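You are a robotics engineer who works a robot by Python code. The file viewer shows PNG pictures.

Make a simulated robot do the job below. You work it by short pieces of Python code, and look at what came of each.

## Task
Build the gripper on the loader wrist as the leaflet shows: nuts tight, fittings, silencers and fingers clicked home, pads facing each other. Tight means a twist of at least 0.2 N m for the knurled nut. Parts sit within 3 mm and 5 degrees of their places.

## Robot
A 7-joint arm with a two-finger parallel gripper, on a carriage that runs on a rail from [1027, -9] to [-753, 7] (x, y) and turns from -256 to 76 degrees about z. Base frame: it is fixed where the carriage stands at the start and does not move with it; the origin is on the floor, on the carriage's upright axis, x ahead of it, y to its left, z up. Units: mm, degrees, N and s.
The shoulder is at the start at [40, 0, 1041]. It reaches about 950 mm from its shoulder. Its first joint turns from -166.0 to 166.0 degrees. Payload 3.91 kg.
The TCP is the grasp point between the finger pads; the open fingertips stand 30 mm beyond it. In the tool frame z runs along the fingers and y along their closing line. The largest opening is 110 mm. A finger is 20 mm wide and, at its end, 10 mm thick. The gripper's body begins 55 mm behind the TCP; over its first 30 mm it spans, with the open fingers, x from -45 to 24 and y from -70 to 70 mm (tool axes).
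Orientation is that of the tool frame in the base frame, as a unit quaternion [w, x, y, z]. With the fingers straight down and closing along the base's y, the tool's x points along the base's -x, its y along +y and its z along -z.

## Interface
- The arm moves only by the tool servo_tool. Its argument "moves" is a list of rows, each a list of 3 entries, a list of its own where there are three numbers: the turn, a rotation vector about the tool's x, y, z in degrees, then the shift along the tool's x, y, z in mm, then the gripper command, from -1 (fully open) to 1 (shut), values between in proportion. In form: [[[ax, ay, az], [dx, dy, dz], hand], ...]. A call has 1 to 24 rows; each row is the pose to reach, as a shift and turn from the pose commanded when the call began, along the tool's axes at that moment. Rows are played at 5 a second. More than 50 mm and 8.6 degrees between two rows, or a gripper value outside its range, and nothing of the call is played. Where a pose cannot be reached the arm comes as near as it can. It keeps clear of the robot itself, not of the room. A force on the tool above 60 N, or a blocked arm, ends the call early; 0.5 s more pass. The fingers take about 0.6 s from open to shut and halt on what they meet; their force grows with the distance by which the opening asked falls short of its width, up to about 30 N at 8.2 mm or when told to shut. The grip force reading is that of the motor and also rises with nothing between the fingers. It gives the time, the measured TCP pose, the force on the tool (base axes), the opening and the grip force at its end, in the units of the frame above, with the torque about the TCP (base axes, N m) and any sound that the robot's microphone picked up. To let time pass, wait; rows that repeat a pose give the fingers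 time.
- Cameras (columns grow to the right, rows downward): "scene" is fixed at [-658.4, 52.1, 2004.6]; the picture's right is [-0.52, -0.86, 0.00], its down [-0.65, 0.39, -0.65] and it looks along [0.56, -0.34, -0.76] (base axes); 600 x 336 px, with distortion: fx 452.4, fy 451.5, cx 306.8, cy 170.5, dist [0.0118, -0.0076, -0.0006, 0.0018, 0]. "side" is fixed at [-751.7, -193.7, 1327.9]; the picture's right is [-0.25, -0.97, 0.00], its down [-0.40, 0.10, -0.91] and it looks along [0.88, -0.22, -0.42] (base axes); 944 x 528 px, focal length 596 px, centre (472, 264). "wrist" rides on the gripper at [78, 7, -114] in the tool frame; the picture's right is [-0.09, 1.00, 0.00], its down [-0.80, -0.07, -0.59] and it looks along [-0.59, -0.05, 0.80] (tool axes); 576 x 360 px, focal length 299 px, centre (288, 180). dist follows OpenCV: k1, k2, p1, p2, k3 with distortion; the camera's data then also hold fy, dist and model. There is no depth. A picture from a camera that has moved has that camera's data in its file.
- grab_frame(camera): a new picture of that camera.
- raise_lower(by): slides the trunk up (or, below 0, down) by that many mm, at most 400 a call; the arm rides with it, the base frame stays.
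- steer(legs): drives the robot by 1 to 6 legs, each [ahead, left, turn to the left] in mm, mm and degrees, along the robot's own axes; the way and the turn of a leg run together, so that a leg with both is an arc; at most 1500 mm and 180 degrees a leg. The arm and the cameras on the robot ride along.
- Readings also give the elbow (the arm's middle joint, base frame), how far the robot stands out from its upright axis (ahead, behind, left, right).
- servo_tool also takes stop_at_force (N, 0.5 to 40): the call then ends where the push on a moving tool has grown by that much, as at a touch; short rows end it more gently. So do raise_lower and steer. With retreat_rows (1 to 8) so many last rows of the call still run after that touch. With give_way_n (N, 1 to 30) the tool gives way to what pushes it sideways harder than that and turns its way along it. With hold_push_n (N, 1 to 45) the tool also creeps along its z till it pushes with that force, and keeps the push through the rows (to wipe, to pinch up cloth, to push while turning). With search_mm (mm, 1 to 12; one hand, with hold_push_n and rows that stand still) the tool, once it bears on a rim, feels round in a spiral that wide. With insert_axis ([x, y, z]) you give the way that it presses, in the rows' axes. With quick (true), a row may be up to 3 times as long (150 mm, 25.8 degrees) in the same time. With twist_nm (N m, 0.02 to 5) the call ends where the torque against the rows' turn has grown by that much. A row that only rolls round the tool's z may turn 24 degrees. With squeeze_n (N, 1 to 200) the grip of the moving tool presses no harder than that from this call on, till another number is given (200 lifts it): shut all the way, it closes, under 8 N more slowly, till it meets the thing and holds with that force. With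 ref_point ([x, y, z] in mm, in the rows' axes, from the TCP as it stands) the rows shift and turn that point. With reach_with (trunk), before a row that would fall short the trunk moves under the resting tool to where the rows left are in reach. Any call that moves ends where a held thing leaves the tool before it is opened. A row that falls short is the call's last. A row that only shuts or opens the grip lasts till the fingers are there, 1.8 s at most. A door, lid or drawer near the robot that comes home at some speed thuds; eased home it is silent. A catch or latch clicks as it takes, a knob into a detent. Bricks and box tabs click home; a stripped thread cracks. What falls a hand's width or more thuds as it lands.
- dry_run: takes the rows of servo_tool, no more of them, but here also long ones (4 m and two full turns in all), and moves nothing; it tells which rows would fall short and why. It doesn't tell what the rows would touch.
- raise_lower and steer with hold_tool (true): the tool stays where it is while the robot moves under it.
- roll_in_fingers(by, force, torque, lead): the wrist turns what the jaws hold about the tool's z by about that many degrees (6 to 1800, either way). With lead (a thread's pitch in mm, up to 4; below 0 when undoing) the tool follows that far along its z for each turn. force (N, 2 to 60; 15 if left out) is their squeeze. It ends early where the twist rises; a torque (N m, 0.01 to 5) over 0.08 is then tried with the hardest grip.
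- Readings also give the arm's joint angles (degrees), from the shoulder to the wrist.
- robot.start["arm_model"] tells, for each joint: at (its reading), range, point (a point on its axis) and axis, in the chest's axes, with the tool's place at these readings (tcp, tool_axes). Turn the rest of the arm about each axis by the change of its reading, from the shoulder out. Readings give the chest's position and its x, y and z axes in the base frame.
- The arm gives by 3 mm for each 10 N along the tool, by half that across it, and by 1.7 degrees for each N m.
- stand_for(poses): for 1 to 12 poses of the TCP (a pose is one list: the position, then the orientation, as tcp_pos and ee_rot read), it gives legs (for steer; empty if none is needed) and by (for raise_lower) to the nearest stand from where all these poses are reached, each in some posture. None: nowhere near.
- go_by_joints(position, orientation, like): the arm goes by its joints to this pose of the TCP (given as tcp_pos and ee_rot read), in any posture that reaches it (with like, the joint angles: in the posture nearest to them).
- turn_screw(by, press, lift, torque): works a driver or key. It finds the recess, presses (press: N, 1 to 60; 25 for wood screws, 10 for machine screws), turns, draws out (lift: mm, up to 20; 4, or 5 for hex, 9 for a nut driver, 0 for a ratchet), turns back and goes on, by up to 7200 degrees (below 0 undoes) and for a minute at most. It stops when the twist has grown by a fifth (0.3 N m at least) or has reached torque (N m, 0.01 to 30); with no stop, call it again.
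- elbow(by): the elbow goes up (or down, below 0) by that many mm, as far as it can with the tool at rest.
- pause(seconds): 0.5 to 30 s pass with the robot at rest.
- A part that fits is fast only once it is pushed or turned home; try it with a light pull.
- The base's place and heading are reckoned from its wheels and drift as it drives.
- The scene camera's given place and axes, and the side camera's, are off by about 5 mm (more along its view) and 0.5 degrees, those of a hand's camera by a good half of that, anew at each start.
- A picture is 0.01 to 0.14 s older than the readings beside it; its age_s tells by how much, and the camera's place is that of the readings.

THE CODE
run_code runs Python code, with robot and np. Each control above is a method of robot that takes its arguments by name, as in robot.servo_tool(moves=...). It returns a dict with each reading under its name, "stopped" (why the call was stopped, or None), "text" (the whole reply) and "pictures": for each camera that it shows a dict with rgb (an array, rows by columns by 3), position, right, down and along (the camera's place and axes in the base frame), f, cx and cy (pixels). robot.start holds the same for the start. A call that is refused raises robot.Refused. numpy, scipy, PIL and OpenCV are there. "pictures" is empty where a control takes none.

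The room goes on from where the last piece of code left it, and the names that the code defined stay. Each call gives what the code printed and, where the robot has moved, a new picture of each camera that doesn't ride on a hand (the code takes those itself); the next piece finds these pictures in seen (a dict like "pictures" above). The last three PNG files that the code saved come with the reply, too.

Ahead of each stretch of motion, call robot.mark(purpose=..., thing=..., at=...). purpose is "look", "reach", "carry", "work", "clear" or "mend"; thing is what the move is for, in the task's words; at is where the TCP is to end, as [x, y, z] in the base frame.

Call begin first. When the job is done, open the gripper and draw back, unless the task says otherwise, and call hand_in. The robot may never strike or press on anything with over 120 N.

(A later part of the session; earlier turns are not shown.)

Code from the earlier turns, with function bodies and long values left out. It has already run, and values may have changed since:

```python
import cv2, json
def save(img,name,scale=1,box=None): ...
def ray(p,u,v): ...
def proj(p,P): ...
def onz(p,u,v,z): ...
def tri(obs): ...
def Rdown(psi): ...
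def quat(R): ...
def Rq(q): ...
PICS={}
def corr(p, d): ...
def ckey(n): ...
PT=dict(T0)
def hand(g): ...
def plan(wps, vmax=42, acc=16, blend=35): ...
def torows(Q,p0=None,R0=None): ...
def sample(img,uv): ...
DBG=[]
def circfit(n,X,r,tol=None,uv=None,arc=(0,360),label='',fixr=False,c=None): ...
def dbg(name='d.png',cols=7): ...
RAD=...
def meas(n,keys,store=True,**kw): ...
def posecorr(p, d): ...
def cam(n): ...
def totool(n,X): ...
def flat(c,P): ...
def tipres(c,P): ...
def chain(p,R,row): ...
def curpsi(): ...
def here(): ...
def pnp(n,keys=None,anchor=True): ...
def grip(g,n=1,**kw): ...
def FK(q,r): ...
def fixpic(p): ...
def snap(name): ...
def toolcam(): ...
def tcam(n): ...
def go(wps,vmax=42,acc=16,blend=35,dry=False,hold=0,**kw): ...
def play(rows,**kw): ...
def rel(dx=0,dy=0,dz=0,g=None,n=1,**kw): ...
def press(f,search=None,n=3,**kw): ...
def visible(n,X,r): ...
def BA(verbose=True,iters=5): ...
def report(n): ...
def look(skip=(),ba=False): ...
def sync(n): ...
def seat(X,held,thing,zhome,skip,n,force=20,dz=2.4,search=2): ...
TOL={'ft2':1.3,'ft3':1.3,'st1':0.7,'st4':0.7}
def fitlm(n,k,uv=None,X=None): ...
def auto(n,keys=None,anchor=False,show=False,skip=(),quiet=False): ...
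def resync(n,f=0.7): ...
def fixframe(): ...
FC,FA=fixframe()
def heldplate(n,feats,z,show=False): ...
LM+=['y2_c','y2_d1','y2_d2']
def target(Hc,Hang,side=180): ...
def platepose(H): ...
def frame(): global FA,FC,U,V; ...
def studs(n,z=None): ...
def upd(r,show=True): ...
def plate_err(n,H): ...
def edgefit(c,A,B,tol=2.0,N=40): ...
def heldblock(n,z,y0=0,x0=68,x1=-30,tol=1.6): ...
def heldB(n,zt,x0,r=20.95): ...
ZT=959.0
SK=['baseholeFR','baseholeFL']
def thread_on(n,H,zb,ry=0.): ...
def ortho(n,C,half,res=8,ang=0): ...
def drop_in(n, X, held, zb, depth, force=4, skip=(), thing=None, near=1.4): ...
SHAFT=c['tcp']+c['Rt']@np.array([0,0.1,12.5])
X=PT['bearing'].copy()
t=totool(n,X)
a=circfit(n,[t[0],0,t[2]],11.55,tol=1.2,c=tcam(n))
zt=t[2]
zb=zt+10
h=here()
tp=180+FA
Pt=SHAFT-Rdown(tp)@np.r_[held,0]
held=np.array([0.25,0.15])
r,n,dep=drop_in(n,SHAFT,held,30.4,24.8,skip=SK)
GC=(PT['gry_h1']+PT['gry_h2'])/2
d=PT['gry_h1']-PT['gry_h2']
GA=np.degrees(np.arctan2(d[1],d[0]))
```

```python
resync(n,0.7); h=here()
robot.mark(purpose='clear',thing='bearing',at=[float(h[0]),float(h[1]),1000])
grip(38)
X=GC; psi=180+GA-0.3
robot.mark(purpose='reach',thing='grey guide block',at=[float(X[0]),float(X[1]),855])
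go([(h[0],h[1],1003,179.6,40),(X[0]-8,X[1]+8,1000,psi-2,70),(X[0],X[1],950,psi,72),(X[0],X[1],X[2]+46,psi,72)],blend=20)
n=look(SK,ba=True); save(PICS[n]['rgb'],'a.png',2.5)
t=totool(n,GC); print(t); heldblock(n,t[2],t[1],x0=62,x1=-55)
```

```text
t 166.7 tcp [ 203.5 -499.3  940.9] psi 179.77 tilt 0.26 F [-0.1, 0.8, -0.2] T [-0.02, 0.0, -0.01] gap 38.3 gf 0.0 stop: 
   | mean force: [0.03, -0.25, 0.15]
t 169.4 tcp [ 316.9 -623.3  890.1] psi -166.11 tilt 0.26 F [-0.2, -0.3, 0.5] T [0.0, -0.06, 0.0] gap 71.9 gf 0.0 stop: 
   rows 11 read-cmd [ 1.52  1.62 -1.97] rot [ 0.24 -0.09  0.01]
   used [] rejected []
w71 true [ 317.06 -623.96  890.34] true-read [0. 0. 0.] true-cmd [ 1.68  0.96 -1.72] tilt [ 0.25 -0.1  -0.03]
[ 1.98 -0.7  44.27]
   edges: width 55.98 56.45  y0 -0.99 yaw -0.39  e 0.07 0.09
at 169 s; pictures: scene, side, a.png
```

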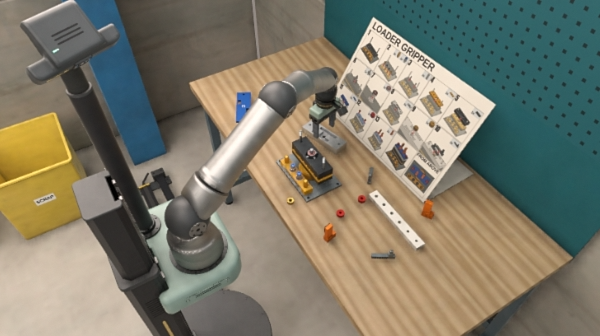

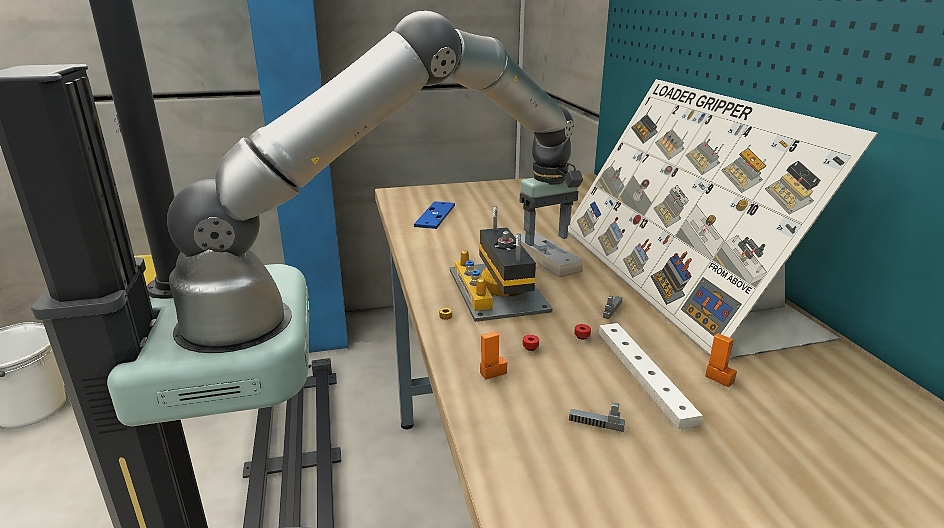

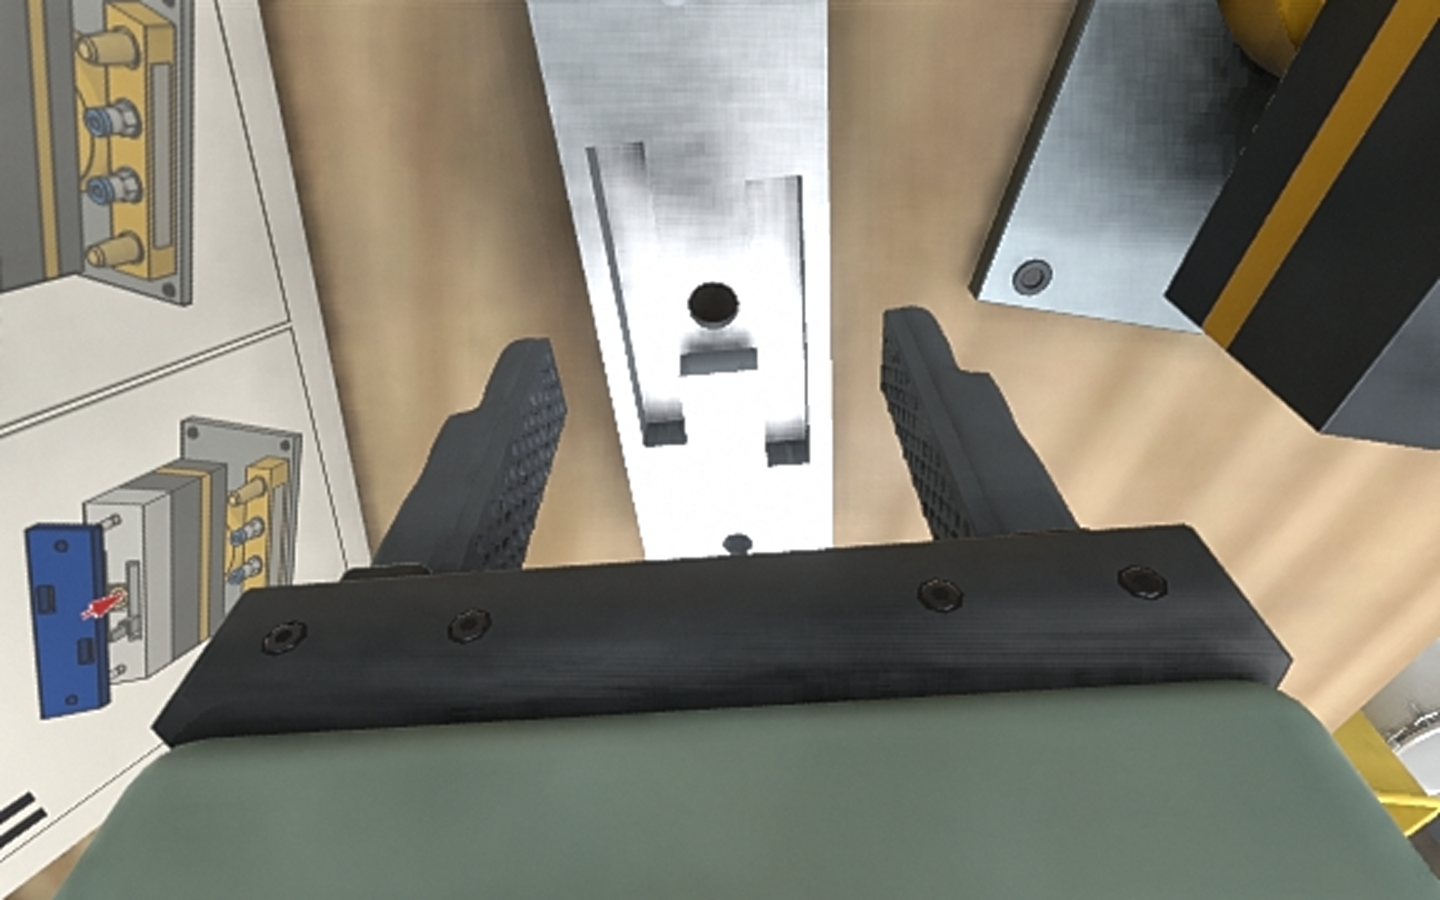

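```python
meas(n,['gry_h1'],arc=(100,290),tol=1.2); auto(n); BA(); report(n)
t=totool(n,GC); print(t)
for dz in (11,12,13,14): print(dz,circfit(n,GC-[0,0,dz],6.5,tol=1.5)[0]-GC,circfit(n,GC-[0,0,dz],6.5,tol=1.5)[1])
DBG.clear(); resync(n,0.65)
go([(X[0],X[1],875,psi,72),(X[0],X[1],855,psi,72)],vmax=16,blend=3)
LM.remove('gry_h1'); LM.remove('gry_h2')
n=look(); t=totool(n,GC); print(t); y0,s=heldblock(n,t[2],t[1]); assert abs(y0)<2
r=play([[[0,0,0],[0,0,0],hand(60)],[[0,0,0],[0,0,0],1],[[0,0,0],[0,0,0],1],[[0,0,0],[0,0,0],1]])
n=look(); t=totool(n,GC); print(t); heldblock(n,t[2]); save(PICS[n]['rgb'],'a.png',2.5)
print(circfit(n,[t[0]+72,-0.3,t[2]],4.45,tol=1.3,c=tcam(n),arc=(95,265)),circfit(n,[t[0],0,t[2]+12.5],6.5,tol=1.5,c=tcam(n))); dbg()
```

```text
w71 gry_h1 [ 386.13 -607.48  846.09] r 4.45 e 0.06 d [ 0.96 -0.19]
   used ['baseholeFR'] rejected []
   w71 true [ 316.6  -624.06  889.75] true-read [-0.47 -0.11 -0.59] [-0.12 -0.06  0.33] true-cmd [ 1.22  0.85 -2.32] [ 0.13 -0.16  0.3 ] rms 0.09 []
W [ 0.17  0.11  0.28 -0.4  -1.84 -7.27] sd [0.03 0.03 0.03 0.12 0.19 0.27]
   outliers [('ov0', 'sil1', [-0.0, 0.6])]
w71 true [ 316.63 -623.72  889.97] true-read [-0.44  0.24 -0.37] true-cmd [ 1.24  1.2  -2.1 ] tilt [ 0.25 -0.08 -0.03]
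[ 1.6  -1.04 43.9 ]
11 [ -0.31   0.   -11.  ] 6.402322695576273
12 [  0.16   0.07 -12.  ] 6.43929729386681
13 [  0.64   0.14 -13.  ] 6.476266759036663
14 [  1.11   0.21 -14.  ] 6.513240862971458
t 170.4 tcp [ 315.3 -625.5  855.5] psi -166.11 tilt 0.36 F [-0.2, 0.3, -0.2] T [0.0, -0.01, -0.04] gap 71.9 gf 0.1 stop: 
   rows 4 read-cmd [-0.08 -0.58  0.5 ] rot [ 0.35 -0.07  0.01]
   used ['baseholeFR'] rejected []
   w72 true [ 315.22 -625.62  854.63] true-read [-0.2  -0.55 -0.45] [-0.02 -0.    0.01] true-cmd [-0.17 -0.71 -0.37] [ 0.34 -0.06  0.02] rms 0.01 []
[-0.31  0.6   8.57]
   edges: width 56.00 56.27  y0 0.30 yaw -0.35  e 0.06 0.07
t 171.8 tcp [ 315.3 -625.   855.8] psi -166.11 tilt 0.26 F [-0.7, 2.0, 0.1] T [-0.14, 0.15, -0.04] gap 56.1 gf 30.0 stop: 
   | mean force: [-0.15, 0.08, 0.03]
   rows 4 read-cmd [-0.08 -0.08  0.8 ] rot [-0.14  0.21  0.01]
   used ['baseholeFR'] rejected []
   w73 true [ 314.82 -625.67  855.65] true-read [-0.43 -0.33 -0.41] [-0.02  0.    0.02] true-cmd [-0.57 -0.75  0.65] [-0.16  0.27 -0.01] rms 0.01 []
[-0.78  0.61  9.58]
   edges: width 56.08 56.65  y0 0.11 yaw -0.38  e 0.04 0.07
(array([71.43, -0.38,  9.58]), np.float64(4.460466488532255), array([268.82,   3.94]), np.float64(0.03828628739604456)) (array([-1.24,  0.04, 22.08]), np.float64(6.556006869902665), array([287.63, 153.76]), np.float64(0.04794663977782454))
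at 172 s; pictures: scene, side, a.png, d.png
```

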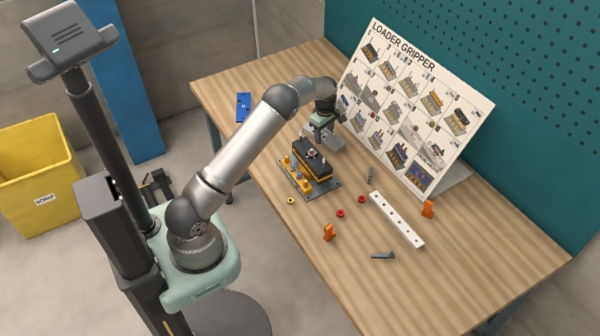

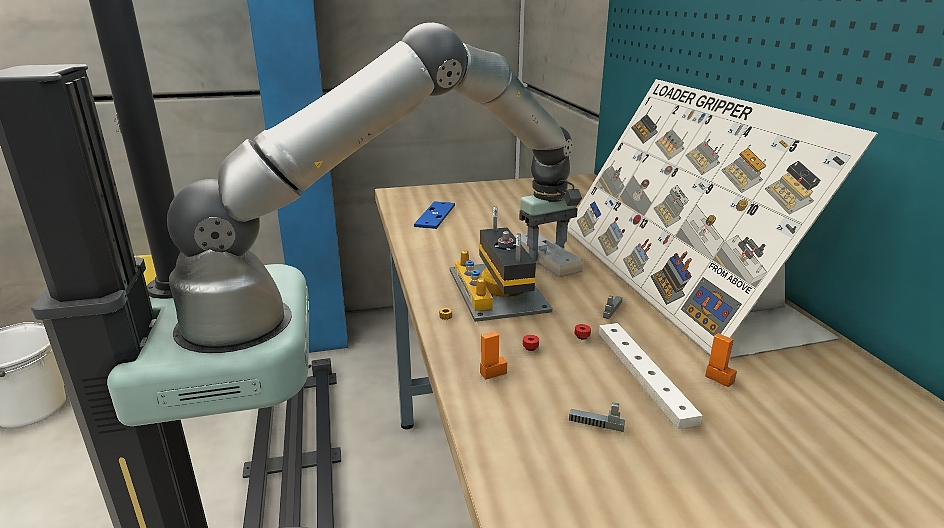

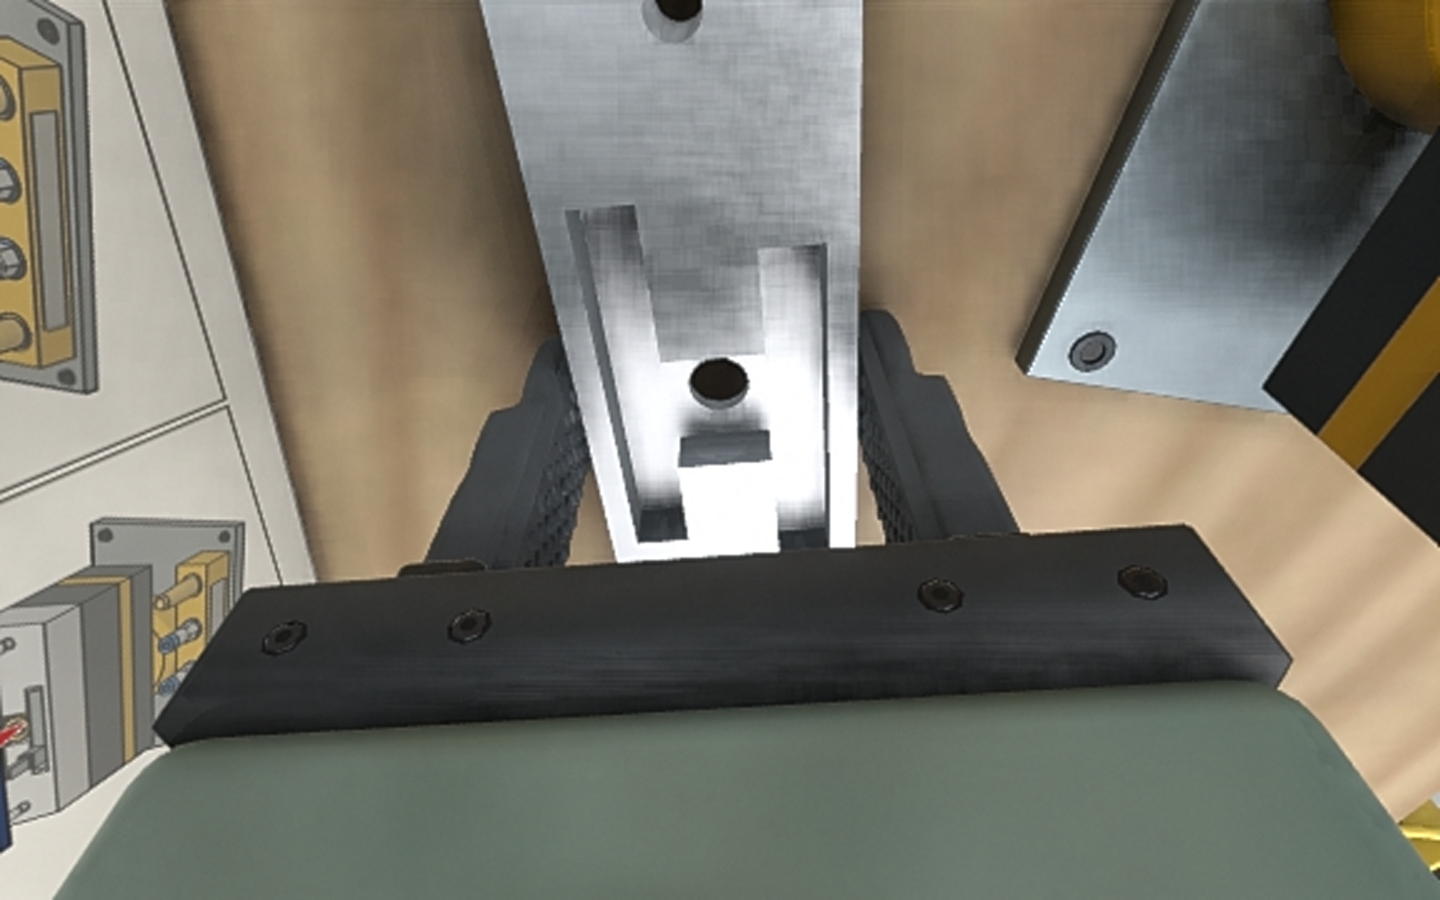

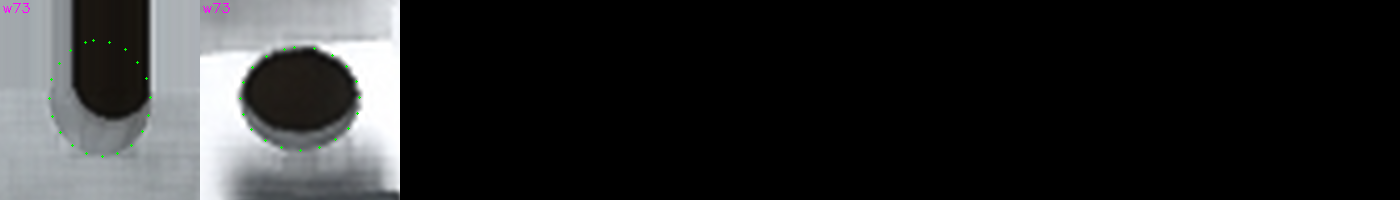

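```python
def heldG(n,zt):
    c=tcam(n); a=circfit(n,[-0.6,0.1,zt+11.6],6.55,tol=1.3,c=c)
    b=circfit(n,[71.4,-0.35,zt],4.45,tol=1.0,c=c,arc=(95,265),fixr=True); DBG.clear()
    y0,s=heldblock(n,zt); print('   centre hole',a[0].round(2),'r %.2f'%a[1],'near hole',b[0].round(2),'e %.2f'%b[3])
    s=(s+(b[0][1]-a[0][1])/72)/2; y=(y0+a[0][1])/2; x=(a[0][0]+2*(b[0][0]-72))/3
    return np.array([[x+dx,y+s*dx] for dx in (72,0,-72)])
H=heldG(n,9.5); Hc,Hang=platepose(H); tx,ty,tpsi=target(Hc,Hang); print(Hc,Hang,tx,ty,tpsi)
resync(n,0.3); h=here()
robot.mark(purpose='carry',thing='grey guide block',at=[float(tx),float(ty),945])
go([(h[0],h[1],875,psi,0,12),(h[0]-6,h[1]+8,1013,psi-3,0),(tx,ty+0.2,1013,tpsi,0),(tx,ty+0.2,ZT+35.5+4.5,tpsi,0,6)],vmax=32,acc=12,blend=22)
n=look(SK,ba=True); save(PICS[n]['rgb'],'a.png',2.5)
H=heldG(n,9.5); plate_err(n,H)
```

```text
edges: width 56.04 56.63  y0 0.11 yaw -0.38  e 0.04 0.07
   centre hole [-0.64  0.09 21.1 ] r 6.51 near hole [71.42 -0.37  9.5 ] e 0.04
[-0.6  0.1] -0.3749319110524179 201.8604045821304 -499.91754522600235 179.07092015582873
t 175.0 tcp [ 200.7 -501.   999.2] psi 178.97 tilt 0.23 F [-0.5, -0.2, -6.1] T [-0.01, 0.01, -0.01] gap 56.1 gf 29.8 stop: 
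   rows 14 read-cmd [-1.16 -1.28  0.2 ] rot [-0.   -0.23 -0.1 ]
   used ['ft2', 'ft3'] rejected []
   w74 true [ 199.99 -500.3   998.89] true-read [-0.4   0.06 -0.16] [-0.    0.01  0.05] true-cmd [-1.87 -0.58 -0.11] [ 0.02 -0.22 -0.03] rms 0.04 []
w74 true [ 200.01 -500.29  998.92] true-read [-0.37  0.07 -0.14] true-cmd [-1.85 -0.57 -0.08] tilt [ 0.02 -0.21 -0.04]
   edges: width 55.97 56.72  y0 0.13 yaw -0.36  e 0.06 0.11
   centre hole [-0.63  0.1  21.1 ] r 6.48 near hole [71.47 -0.32  9.5 ] e 0.03
   plate err [-1.73  0.38] yaw -0.07 stud z [39.66 39.93 40.2 ]
at 175 s; pictures: scene, side, a.png
```

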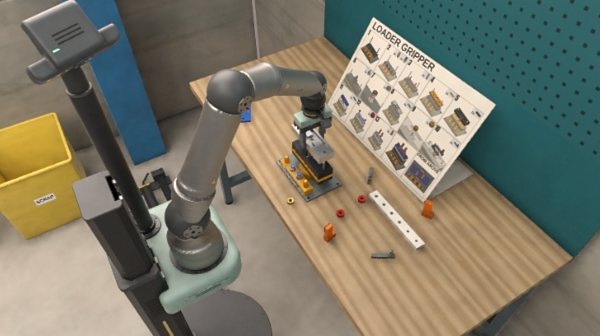

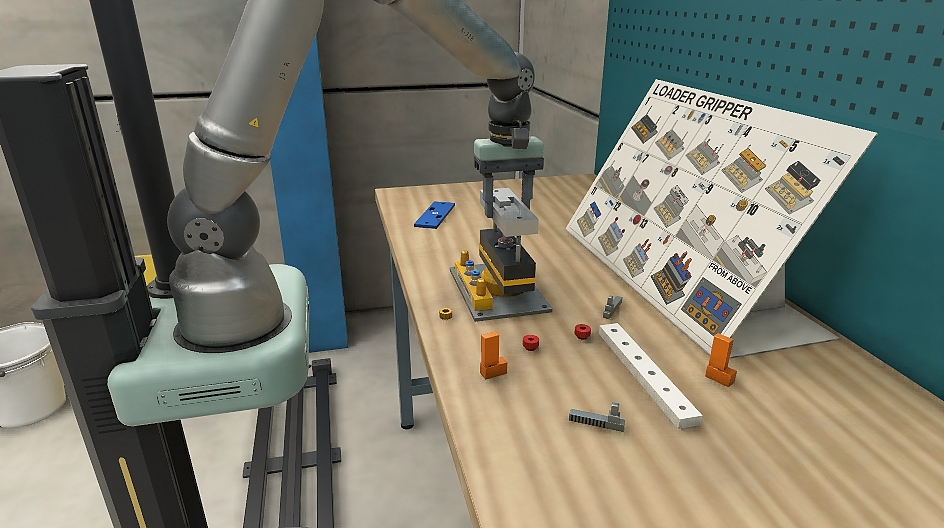

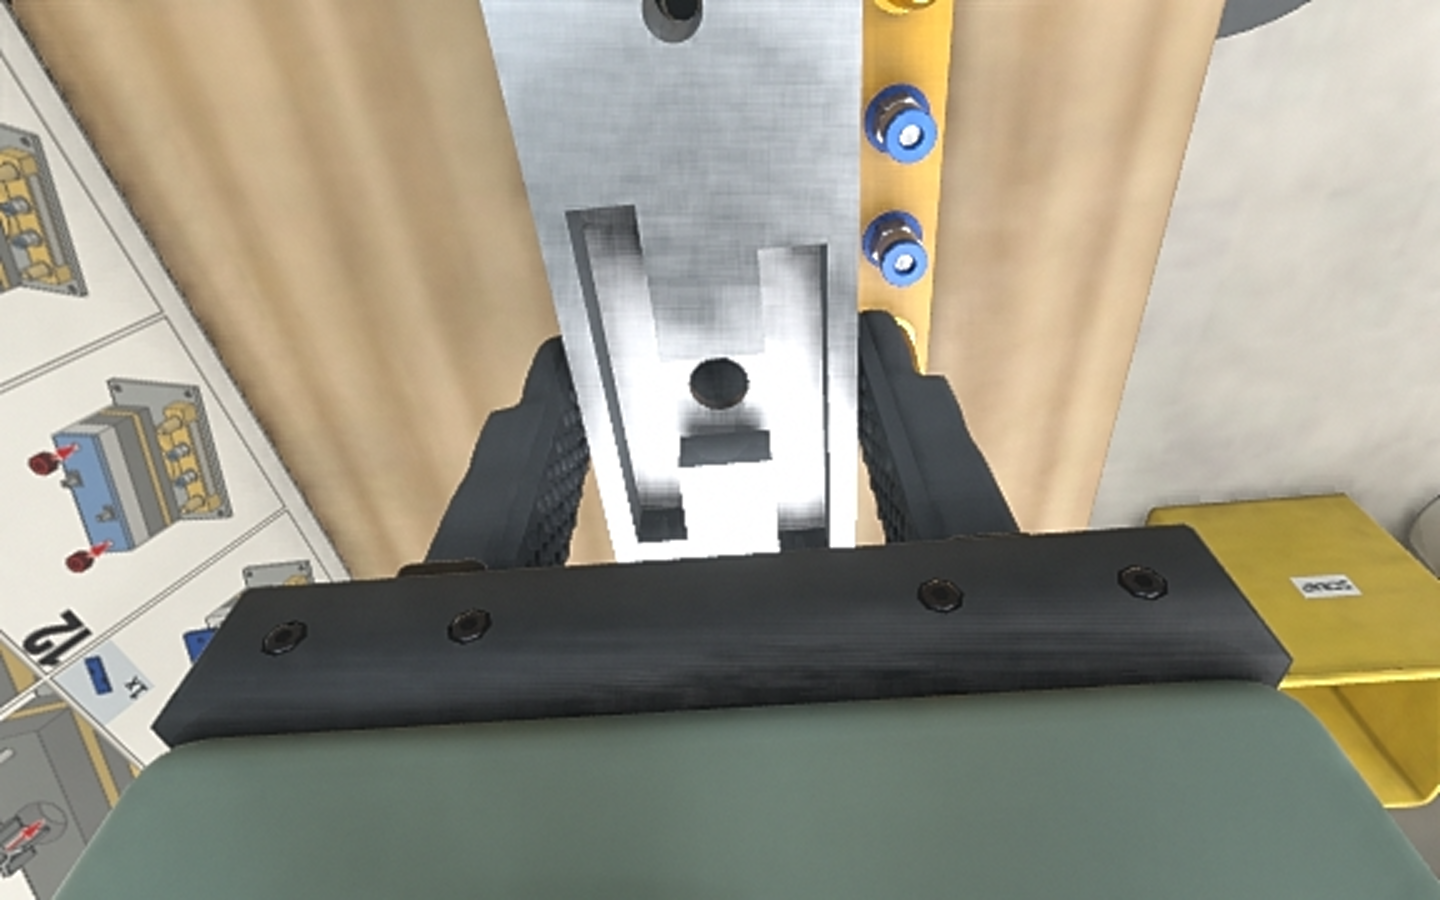

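```python
AIM=np.array([0.15,-0.1])
r,n=thread_on(n,H,35.5,ry=0.25); heldG(n,9.5)
```

```text
plate err [-1.73  0.38] yaw -0.07 stud z [39.66 39.93 40.2 ]
t 175.6 tcp [ 201.1 -500.   995.8] psi 179.08 tilt 0.26 F [0.8, 0.3, -4.4] T [0.02, 0.02, 0.01] gap 56.1 gf 30.2 stop: 
   rows 2 read-cmd [-2.18 -0.62 -0.07] rot [ 0.11 -0.02 -0.05]
   used ['ft2', 'ft3'] rejected []
   w75 true [ 202.07 -499.94  995.5 ] true-read [ 0.17 -0.    0.01] [ 0.   -0.01  0.01] true-cmd [-1.21 -0.56 -0.37] [ 0.21 -0.05 -0.14] rms 0.02 []
   plate err [ 0.04 -0.13] yaw -0.11 stud z [36.75 36.5  36.25]
t 177.3 tcp [ 200.9 -499.3  990.8] psi 179.08 tilt 0.26 F [0.5, -0.9, -5.7] T [-0.01, -0.01, 0.06] gap 56.1 gf 30.1 stop: 
   rows 7 read-cmd [-2.35  0.08  1.13] rot [ 0.11 -0.02 -0.05]
   used ['ft2', 'ft3'] rejected []
   w76 true [ 201.98 -499.41  990.24] true-read [0.69 0.49 0.11] [ 0.02 -0.02 -0.02] true-cmd [-1.27 -0.03  0.57] [ 0.18 -0.04 -0.04] rms 0.03 []
   plate err [-0.04 -0.62] yaw -0.01 stud z [31.5  31.24 30.98]
   edges: width 56.00 56.67  y0 0.13 yaw -0.38  e 0.05 0.10
   centre hole [-0.64  0.11 21.1 ] r 6.49 near hole [71.48 -0.33  9.5 ] e 0.03
at 177 s; pictures: scene, side
```

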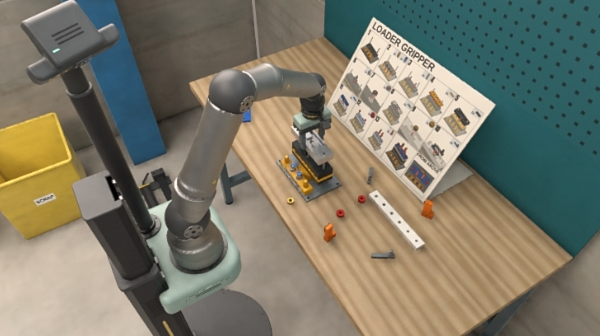

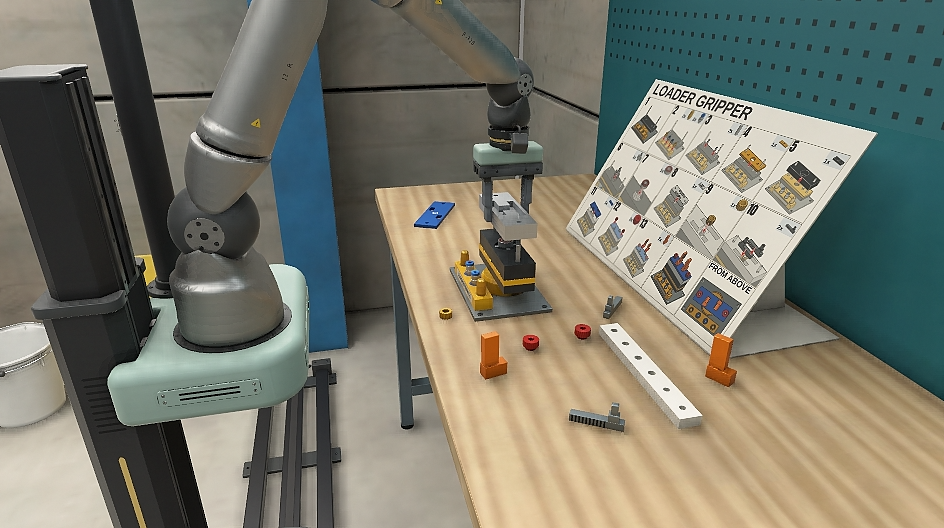

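```python
z0=cam(n)['tcp'][2]; D=z0-961.5
r=play([[[0,0,0],[-0.1,-0.4,z],1] for z in np.linspace(0,D,7)[1:]],stop_at_force=10)
n=look(SK); d,da,_=plate_err(n,H)
if not r['stopped']:
    z0=cam(n)['tcp'][2]; D=z0-945; d=d-AIM
    zs=[1.3,2.6,3.9,5.2,6.5,8]+list(np.linspace(8,D-1.2,3)[1:])+[D,D+1.2,D+2.4,D+3.6,D+4.8]
    r=play([[[0,0,0],[0.5*d[0],0.5*d[1],z],1] for z in zs],stop_at_force=9)
    n=look(SK); plate_err(n,H)
heldG(n,9.5); save(PICS[n]['rgb'],'a.png',2.5)
```

```text
t 178.9 tcp [ 203.5 -500.6  961.3] psi 179.08 tilt 0.26 F [-0.3, 0.4, -5.7] T [0.0, 0.01, 0.04] gap 56.1 gf 30.2 stop: 
   rows 6 read-cmd [ 0.28 -0.82  0.37] rot [ 0.11 -0.02 -0.05]
   used ['ft2', 'ft3'] rejected []
   w77 true [ 202.96 -500.49  961.51] true-read [-0.2   0.01 -0.39] [-0.01  0.01  0.02] true-cmd [-0.26 -0.71  0.58] [ 0.15 -0.03 -0.08] rms 0.03 []
   plate err [1.06 0.54] yaw -0.05 stud z [2.79 2.51 2.24]
t 182.0 tcp [ 202.1 -499.4  944.5] psi 179.20 tilt 0.34 F [1.3, -0.5, -5.7] T [0.0, 0.02, -0.02] gap 56.1 gf 30.2 stop: stopped in row 13: the force on the tool changed by as much as was asked; t
   rows 13 read-cmd [-0.6   0.05  0.  ] rot [-0.    0.09  0.07]
   used ['ft3'] rejected []
   w78 true [ 201.92 -499.71  945.32] true-read [-0.43  0.26 -0.07] [0.01 0.01 0.01] true-cmd [-0.78 -0.25  0.82] [0.03 0.07 0.01] rms 0.01 []
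   plate err [ 0.1  -0.22] yaw 0.04 stud z [-13.28 -13.68 -14.09]
   edges: width 56.10 56.60  y0 0.14 yaw -0.33  e 0.05 0.09
   centre hole [-0.59  0.07 21.1 ] r 6.57 near hole [71.41 -0.28  9.5 ] e 0.13
at 182 s; pictures: scene, side, a.png
```

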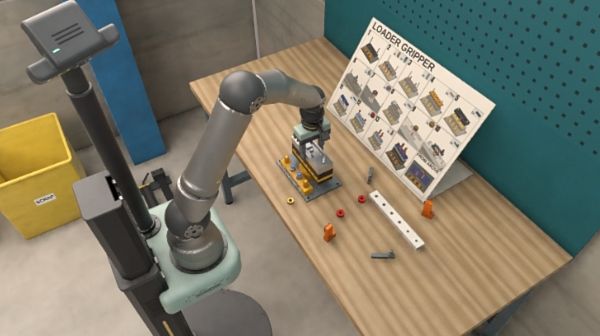

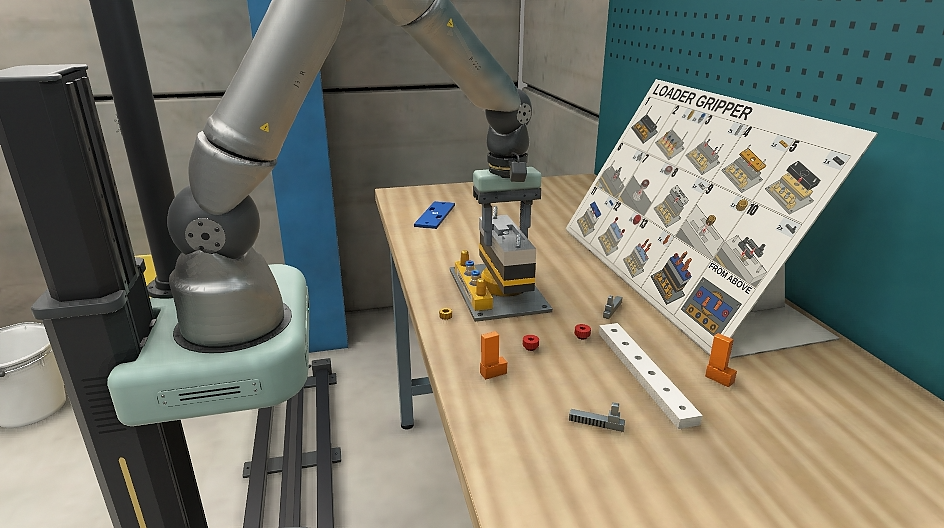

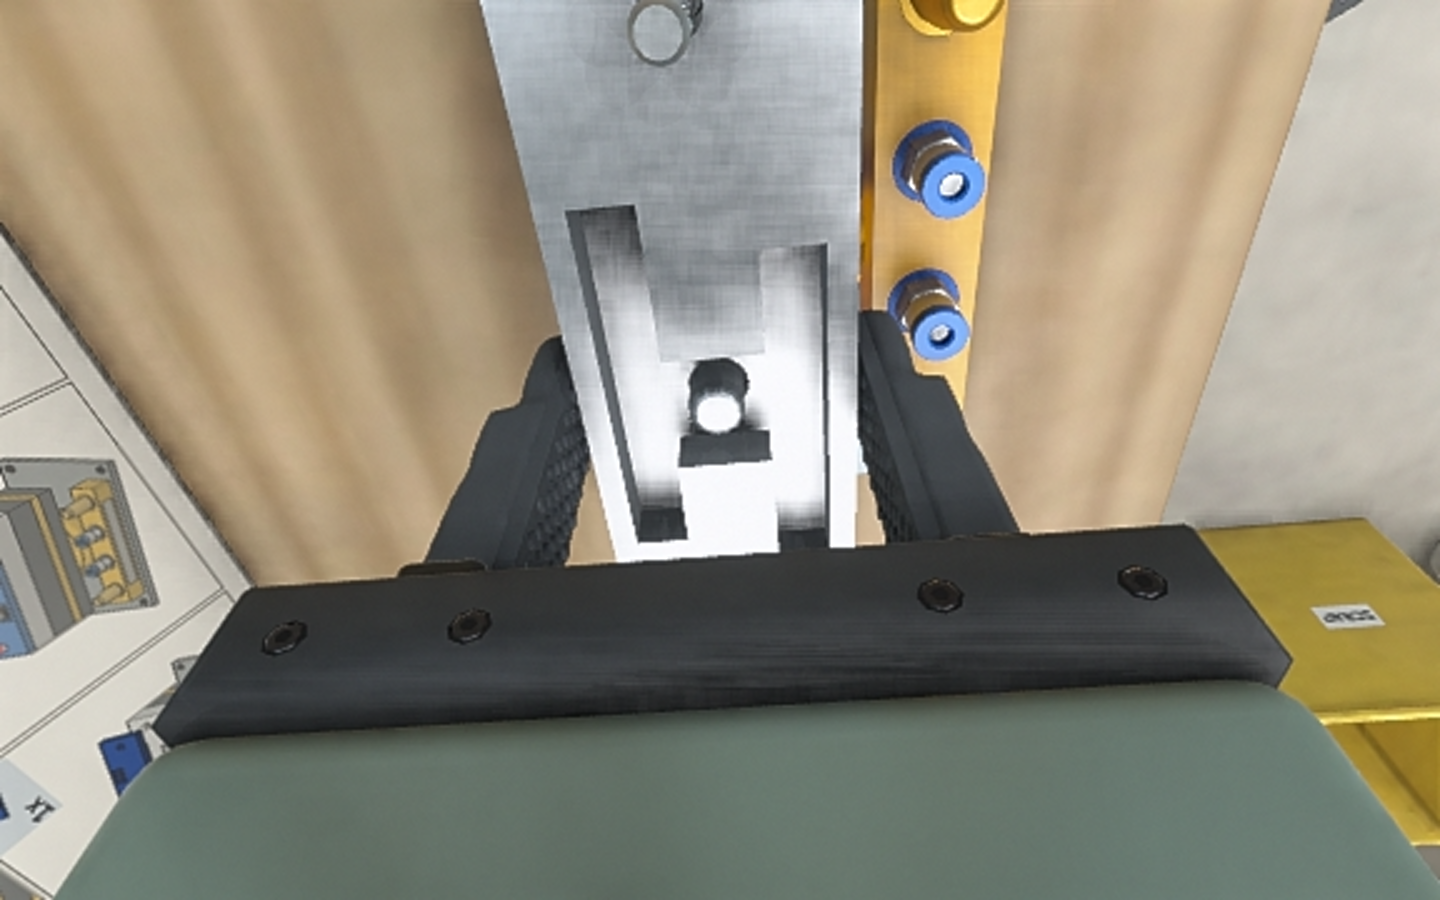

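```python
c=cam(n); GB=c['tcp']+c['Rt']@np.array([-0.6,0.1,9.5]); GB[2]=935.55; print('grey centre',GB)
RAD['shaft']=4.75; TOL['shaft']=1.1; PT['shaft']=SHAFT.copy(); X,r_,uv_,e_=fitlm(n,'shaft'); print('shaft',X,r_,e_); SHAFT2=X.copy(); DBG.clear()
print(PT['pinion']); save(np.hstack([ortho(m,PT['pinion'],16,res=20) for m in ['w26','w29']]),'b.png')
resync(n,0.7); h=here()
robot.mark(purpose='clear',thing='grey guide block',at=[float(h[0]),float(h[1]),980])
grip(68)
X=PT['pinion']
robot.mark(purpose='reach',thing='pinion',at=[float(X[0]),float(X[1]),855])
go([(h[0],h[1],985,179.3,68),(165,-420,980,180,45),(X[0],X[1],940,180,36),(X[0],X[1],X[2]+42,180,36)],blend=16)
n=look(SK,ba=True); save(PICS[n]['rgb'],'a.png',2.5); print(PT['pinion'],totool(n,PT['pinion']))
```

```text
grey centre [ 202.47 -499.61  935.55]
shaft [ 203.71 -499.85  934.  ] 4.6288863698332685 0.10889138688876887
[ 128.02 -371.48  831.2 ]
t 182.6 tcp [ 202.2 -499.7  944.8] psi 179.20 tilt 0.34 F [0.4, 1.1, -1.0] T [-0.01, -0.01, 0.01] gap 67.9 gf 0.0 stop: 
   | mean force: [0.15, -0.05, -1.57]
t 184.9 tcp [ 129.1 -371.   872.7] psi 179.89 tilt 0.36 F [0.8, -0.6, 0.3] T [0.0, 0.01, 0.02] gap 36.4 gf 0.2 stop: 
   rows 9 read-cmd [ 1.08  0.48 -0.5 ] rot [-0.11 -0.34 -0.11]
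   used ['baseholeNL', 'pinion'] rejected []
   w79 true [ 128.42 -371.3   872.12] true-read [-0.66  0.07 -0.06] [-0.02  0.02  0.04] true-cmd [ 0.41  0.17 -1.08] [-0.15 -0.31 -0.1 ] rms 0.03 []
w79 true [ 128.51 -371.35  872.09] true-read [-0.57  0.02 -0.09] true-cmd [ 0.5   0.12 -1.11] tilt [-0.14 -0.31 -0.13]
[ 128.06 -371.5   831.27] [ 0.67 -0.05 40.82]
at 185 s; pictures: scene, side, b.png, a.png
```

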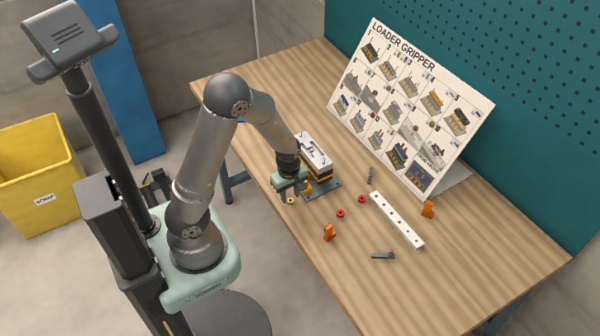

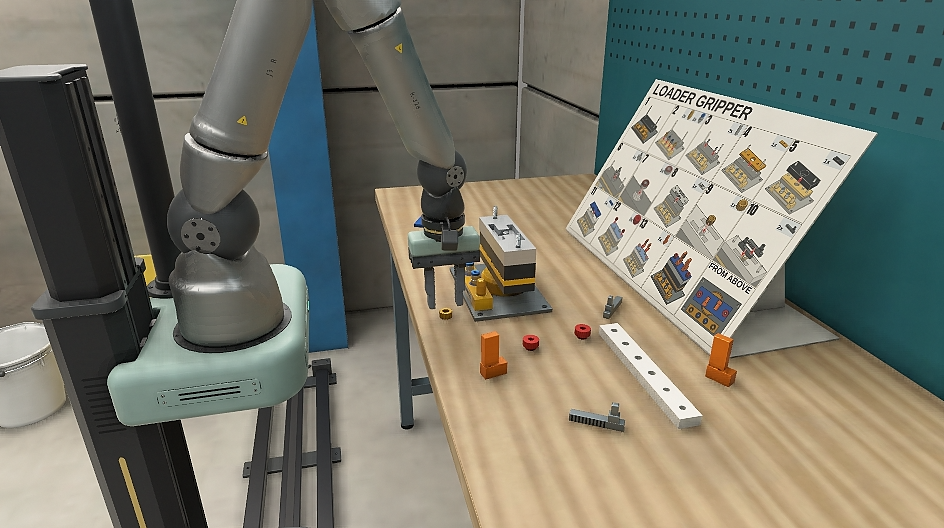

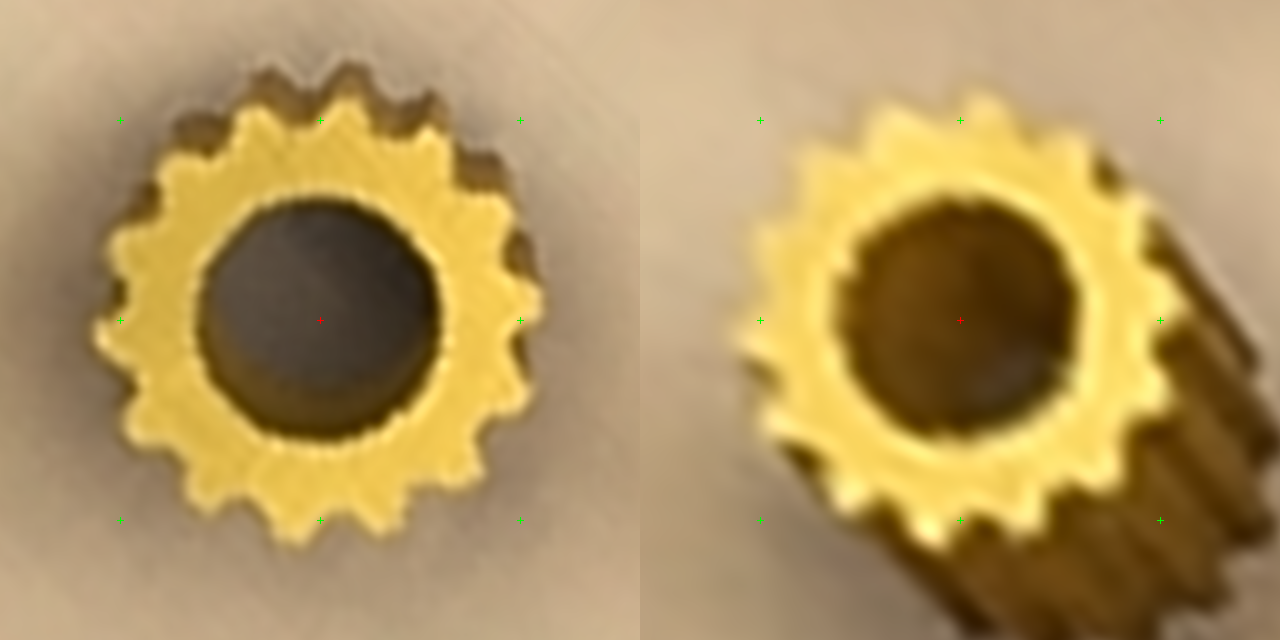

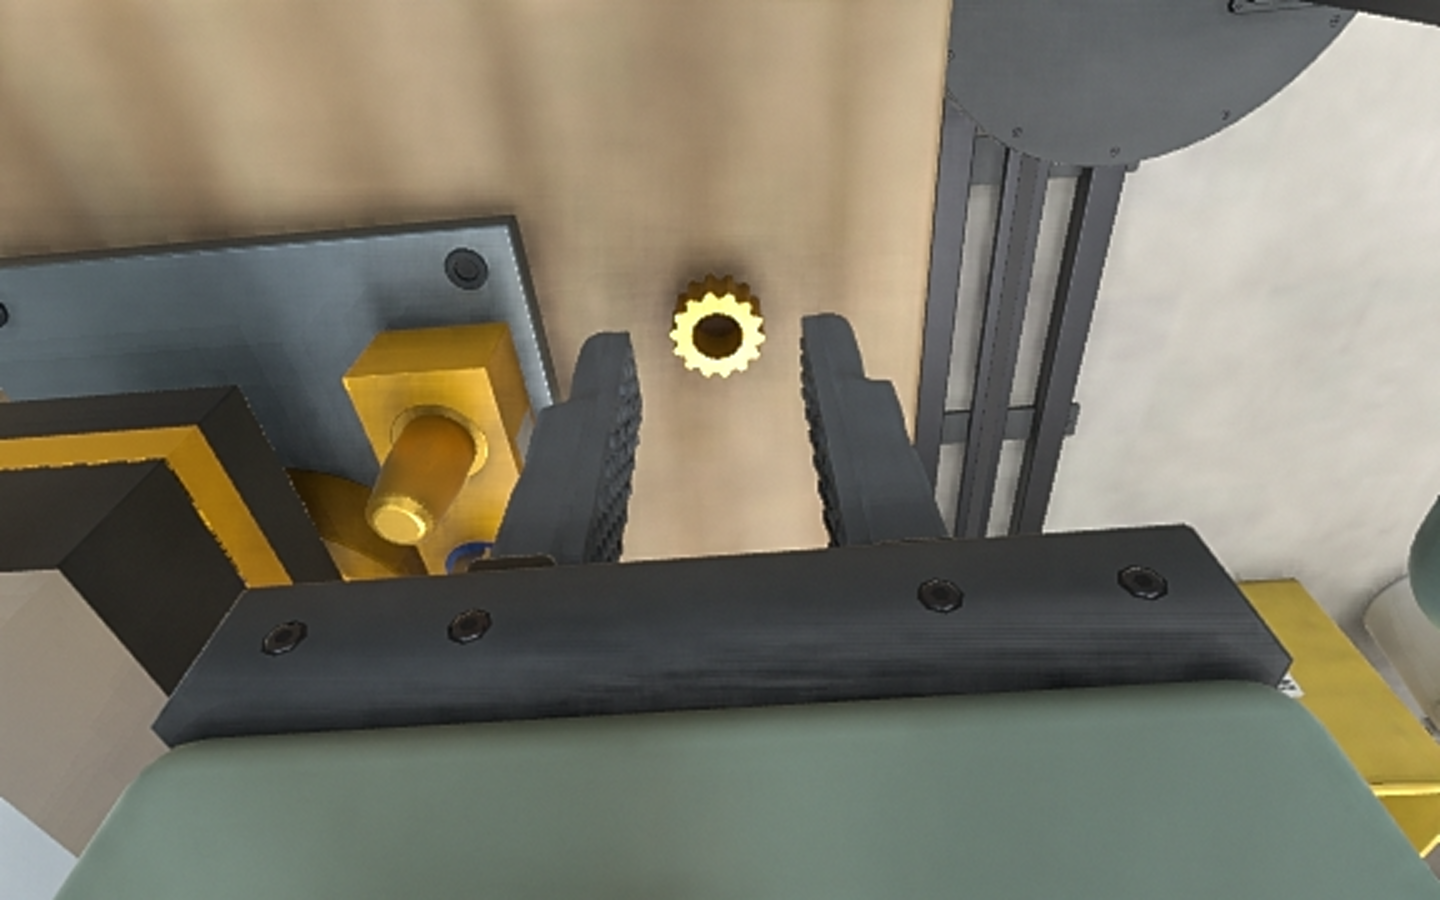

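```python
X=PT['pinion'].copy(); resync(n,0.6)
go([(X[0],X[1],866,180,36,8),(X[0],X[1],X[2]+24.2,180,36,6)],blend=3)
n=look(SK); t=totool(n,X); print(t)
```

```text
t 186.0 tcp [ 126.5 -370.4  854.4] psi 179.77 tilt 0.34 F [1.1, 0.6, 0.0] T [0.03, -0.05, -0.01] gap 36.4 gf 0.1 stop: 
   rows 4 read-cmd [-1.56  1.1  -1.07] rot [ 0.    0.34 -0.23]
   used ['baseholeNL', 'pinion'] rejected []
   w80 true [ 127.23 -371.39  855.08] true-read [ 0.49 -0.56  0.69] [-0.02  0.    0.02] true-cmd [-0.83  0.11 -0.39] [ 0.06  0.23 -0.14] rms 0.01 []
[-0.93 -0.13 23.81]
at 186 s; pictures: scene, side
```

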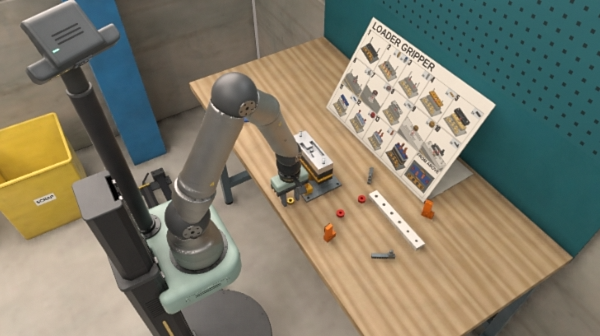

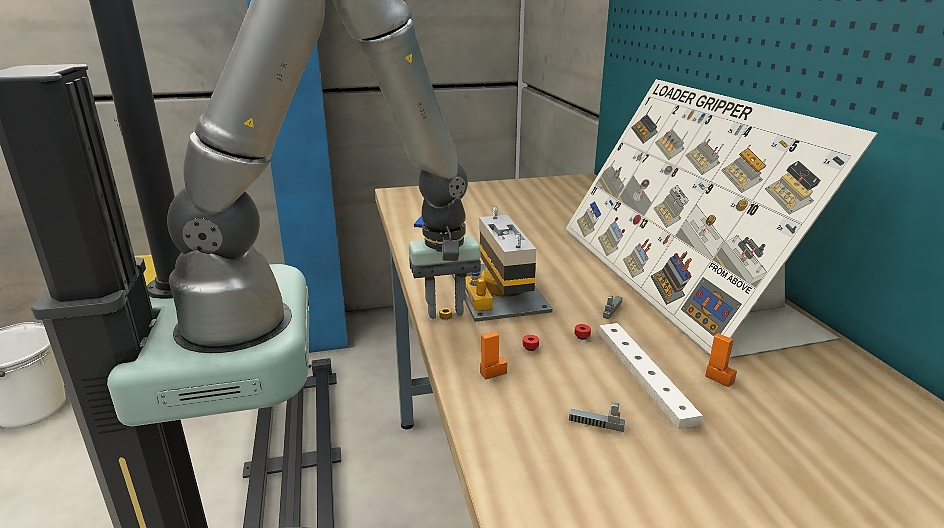

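```python
LM.remove('pinion')
r=play([[[0,0,0],[0,0,0],hand(26)],[[0,0,0],[0,0,0],1],[[0,0,0],[0,0,0],1],[[0,0,0],[0,0,0],1]])
n=look(SK); t=totool(n,X); a=circfit(n,[t[0],0,t[2]],6.2,tol=1.2,c=tcam(n)); print(t,a); DBG.clear()
held=a[0][:2]; zt=t[2]; zb=zt+11
SH=np.array([202.75,-499.75,934.2])
h=here(); tp=180+FA; Pt=SH-Rdown(tp)@np.r_[held,0]
robot.mark(purpose='carry',thing='pinion',at=[float(Pt[0]),float(Pt[1]),966])
go([(h[0],h[1],872,180,0,12),(h[0]+4,h[1]-6,986,180,0),(Pt[0],Pt[1],986,tp,0),(Pt[0],Pt[1],934.2+zb+5,tp,0,6)],vmax=32,acc=12,blend=25)
n=look(SK,ba=True); save(PICS[n]['rgb'],'a.png',2.5); save(PICS[n]['rgb'],'b.png',10,(225,85,365,195))
print('shaft',totool(n,SH),'block',totool(n,GB),circfit(n,[held[0],held[1],zt],6.2,tol=1.2,c=tcam(n))); DBG.clear()
```

```text
t 187.4 tcp [ 126.5 -370.3  854.5] psi 179.77 tilt 0.34 F [0.2, 1.0, 0.4] T [0.02, 0.0, -0.03] gap 19.1 gf 29.8 stop: 
   | mean force: [0.17, 0.0, 0.27]
   rows 4 read-cmd [-1.56  1.2  -0.97] rot [ 0.    0.34 -0.23]
   used ['baseholeNL'] rejected []
   w81 true [ 127.34 -371.36  855.03] true-read [ 0.61 -0.66  0.54] [-0.02 -0.    0.02] true-cmd [-0.72  0.14 -0.44] [ 0.05  0.23 -0.14] rms 0.01 []
[-0.82 -0.16 23.76] (array([-0.91,  0.11, 23.76]), np.float64(6.1055947028219055), array([287.65, 151.66]), np.float64(0.05359354518810777))
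t 190.4 tcp [ 200.4 -502.   974.2] psi 179.43 tilt 0.11 F [-0.4, 0.0, -0.4] T [0.02, -0.05, 0.02] gap 19.1 gf 30.3 stop: 
   rows 13 read-cmd [-1.44 -2.15  0.24] rot [-0.   -0.11 -0.02]
   used ['ft2', 'ft3'] rejected []
   w82 true [ 199.9  -500.56  973.98] true-read [0.16 0.63 0.12] [ 0.03 -0.01  0.  ] true-cmd [-1.94 -0.71  0.02] [ 0.02 -0.17 -0.08] rms 0.01 []
w82 true [ 199.85 -500.59  974.01] true-read [0.11 0.6  0.15] true-cmd [-1.98 -0.73  0.05] tilt [ 0.03 -0.17 -0.08]
shaft [-2.77  0.85 39.82] block [-2.49  0.99 38.47] (array([-0.87,  0.1 , 23.76]), np.float64(6.079743159106928), array([287.67, 151.59]), np.float64(0.0537839778210536))
at 190 s; pictures: scene, side, a.png, b.png
```

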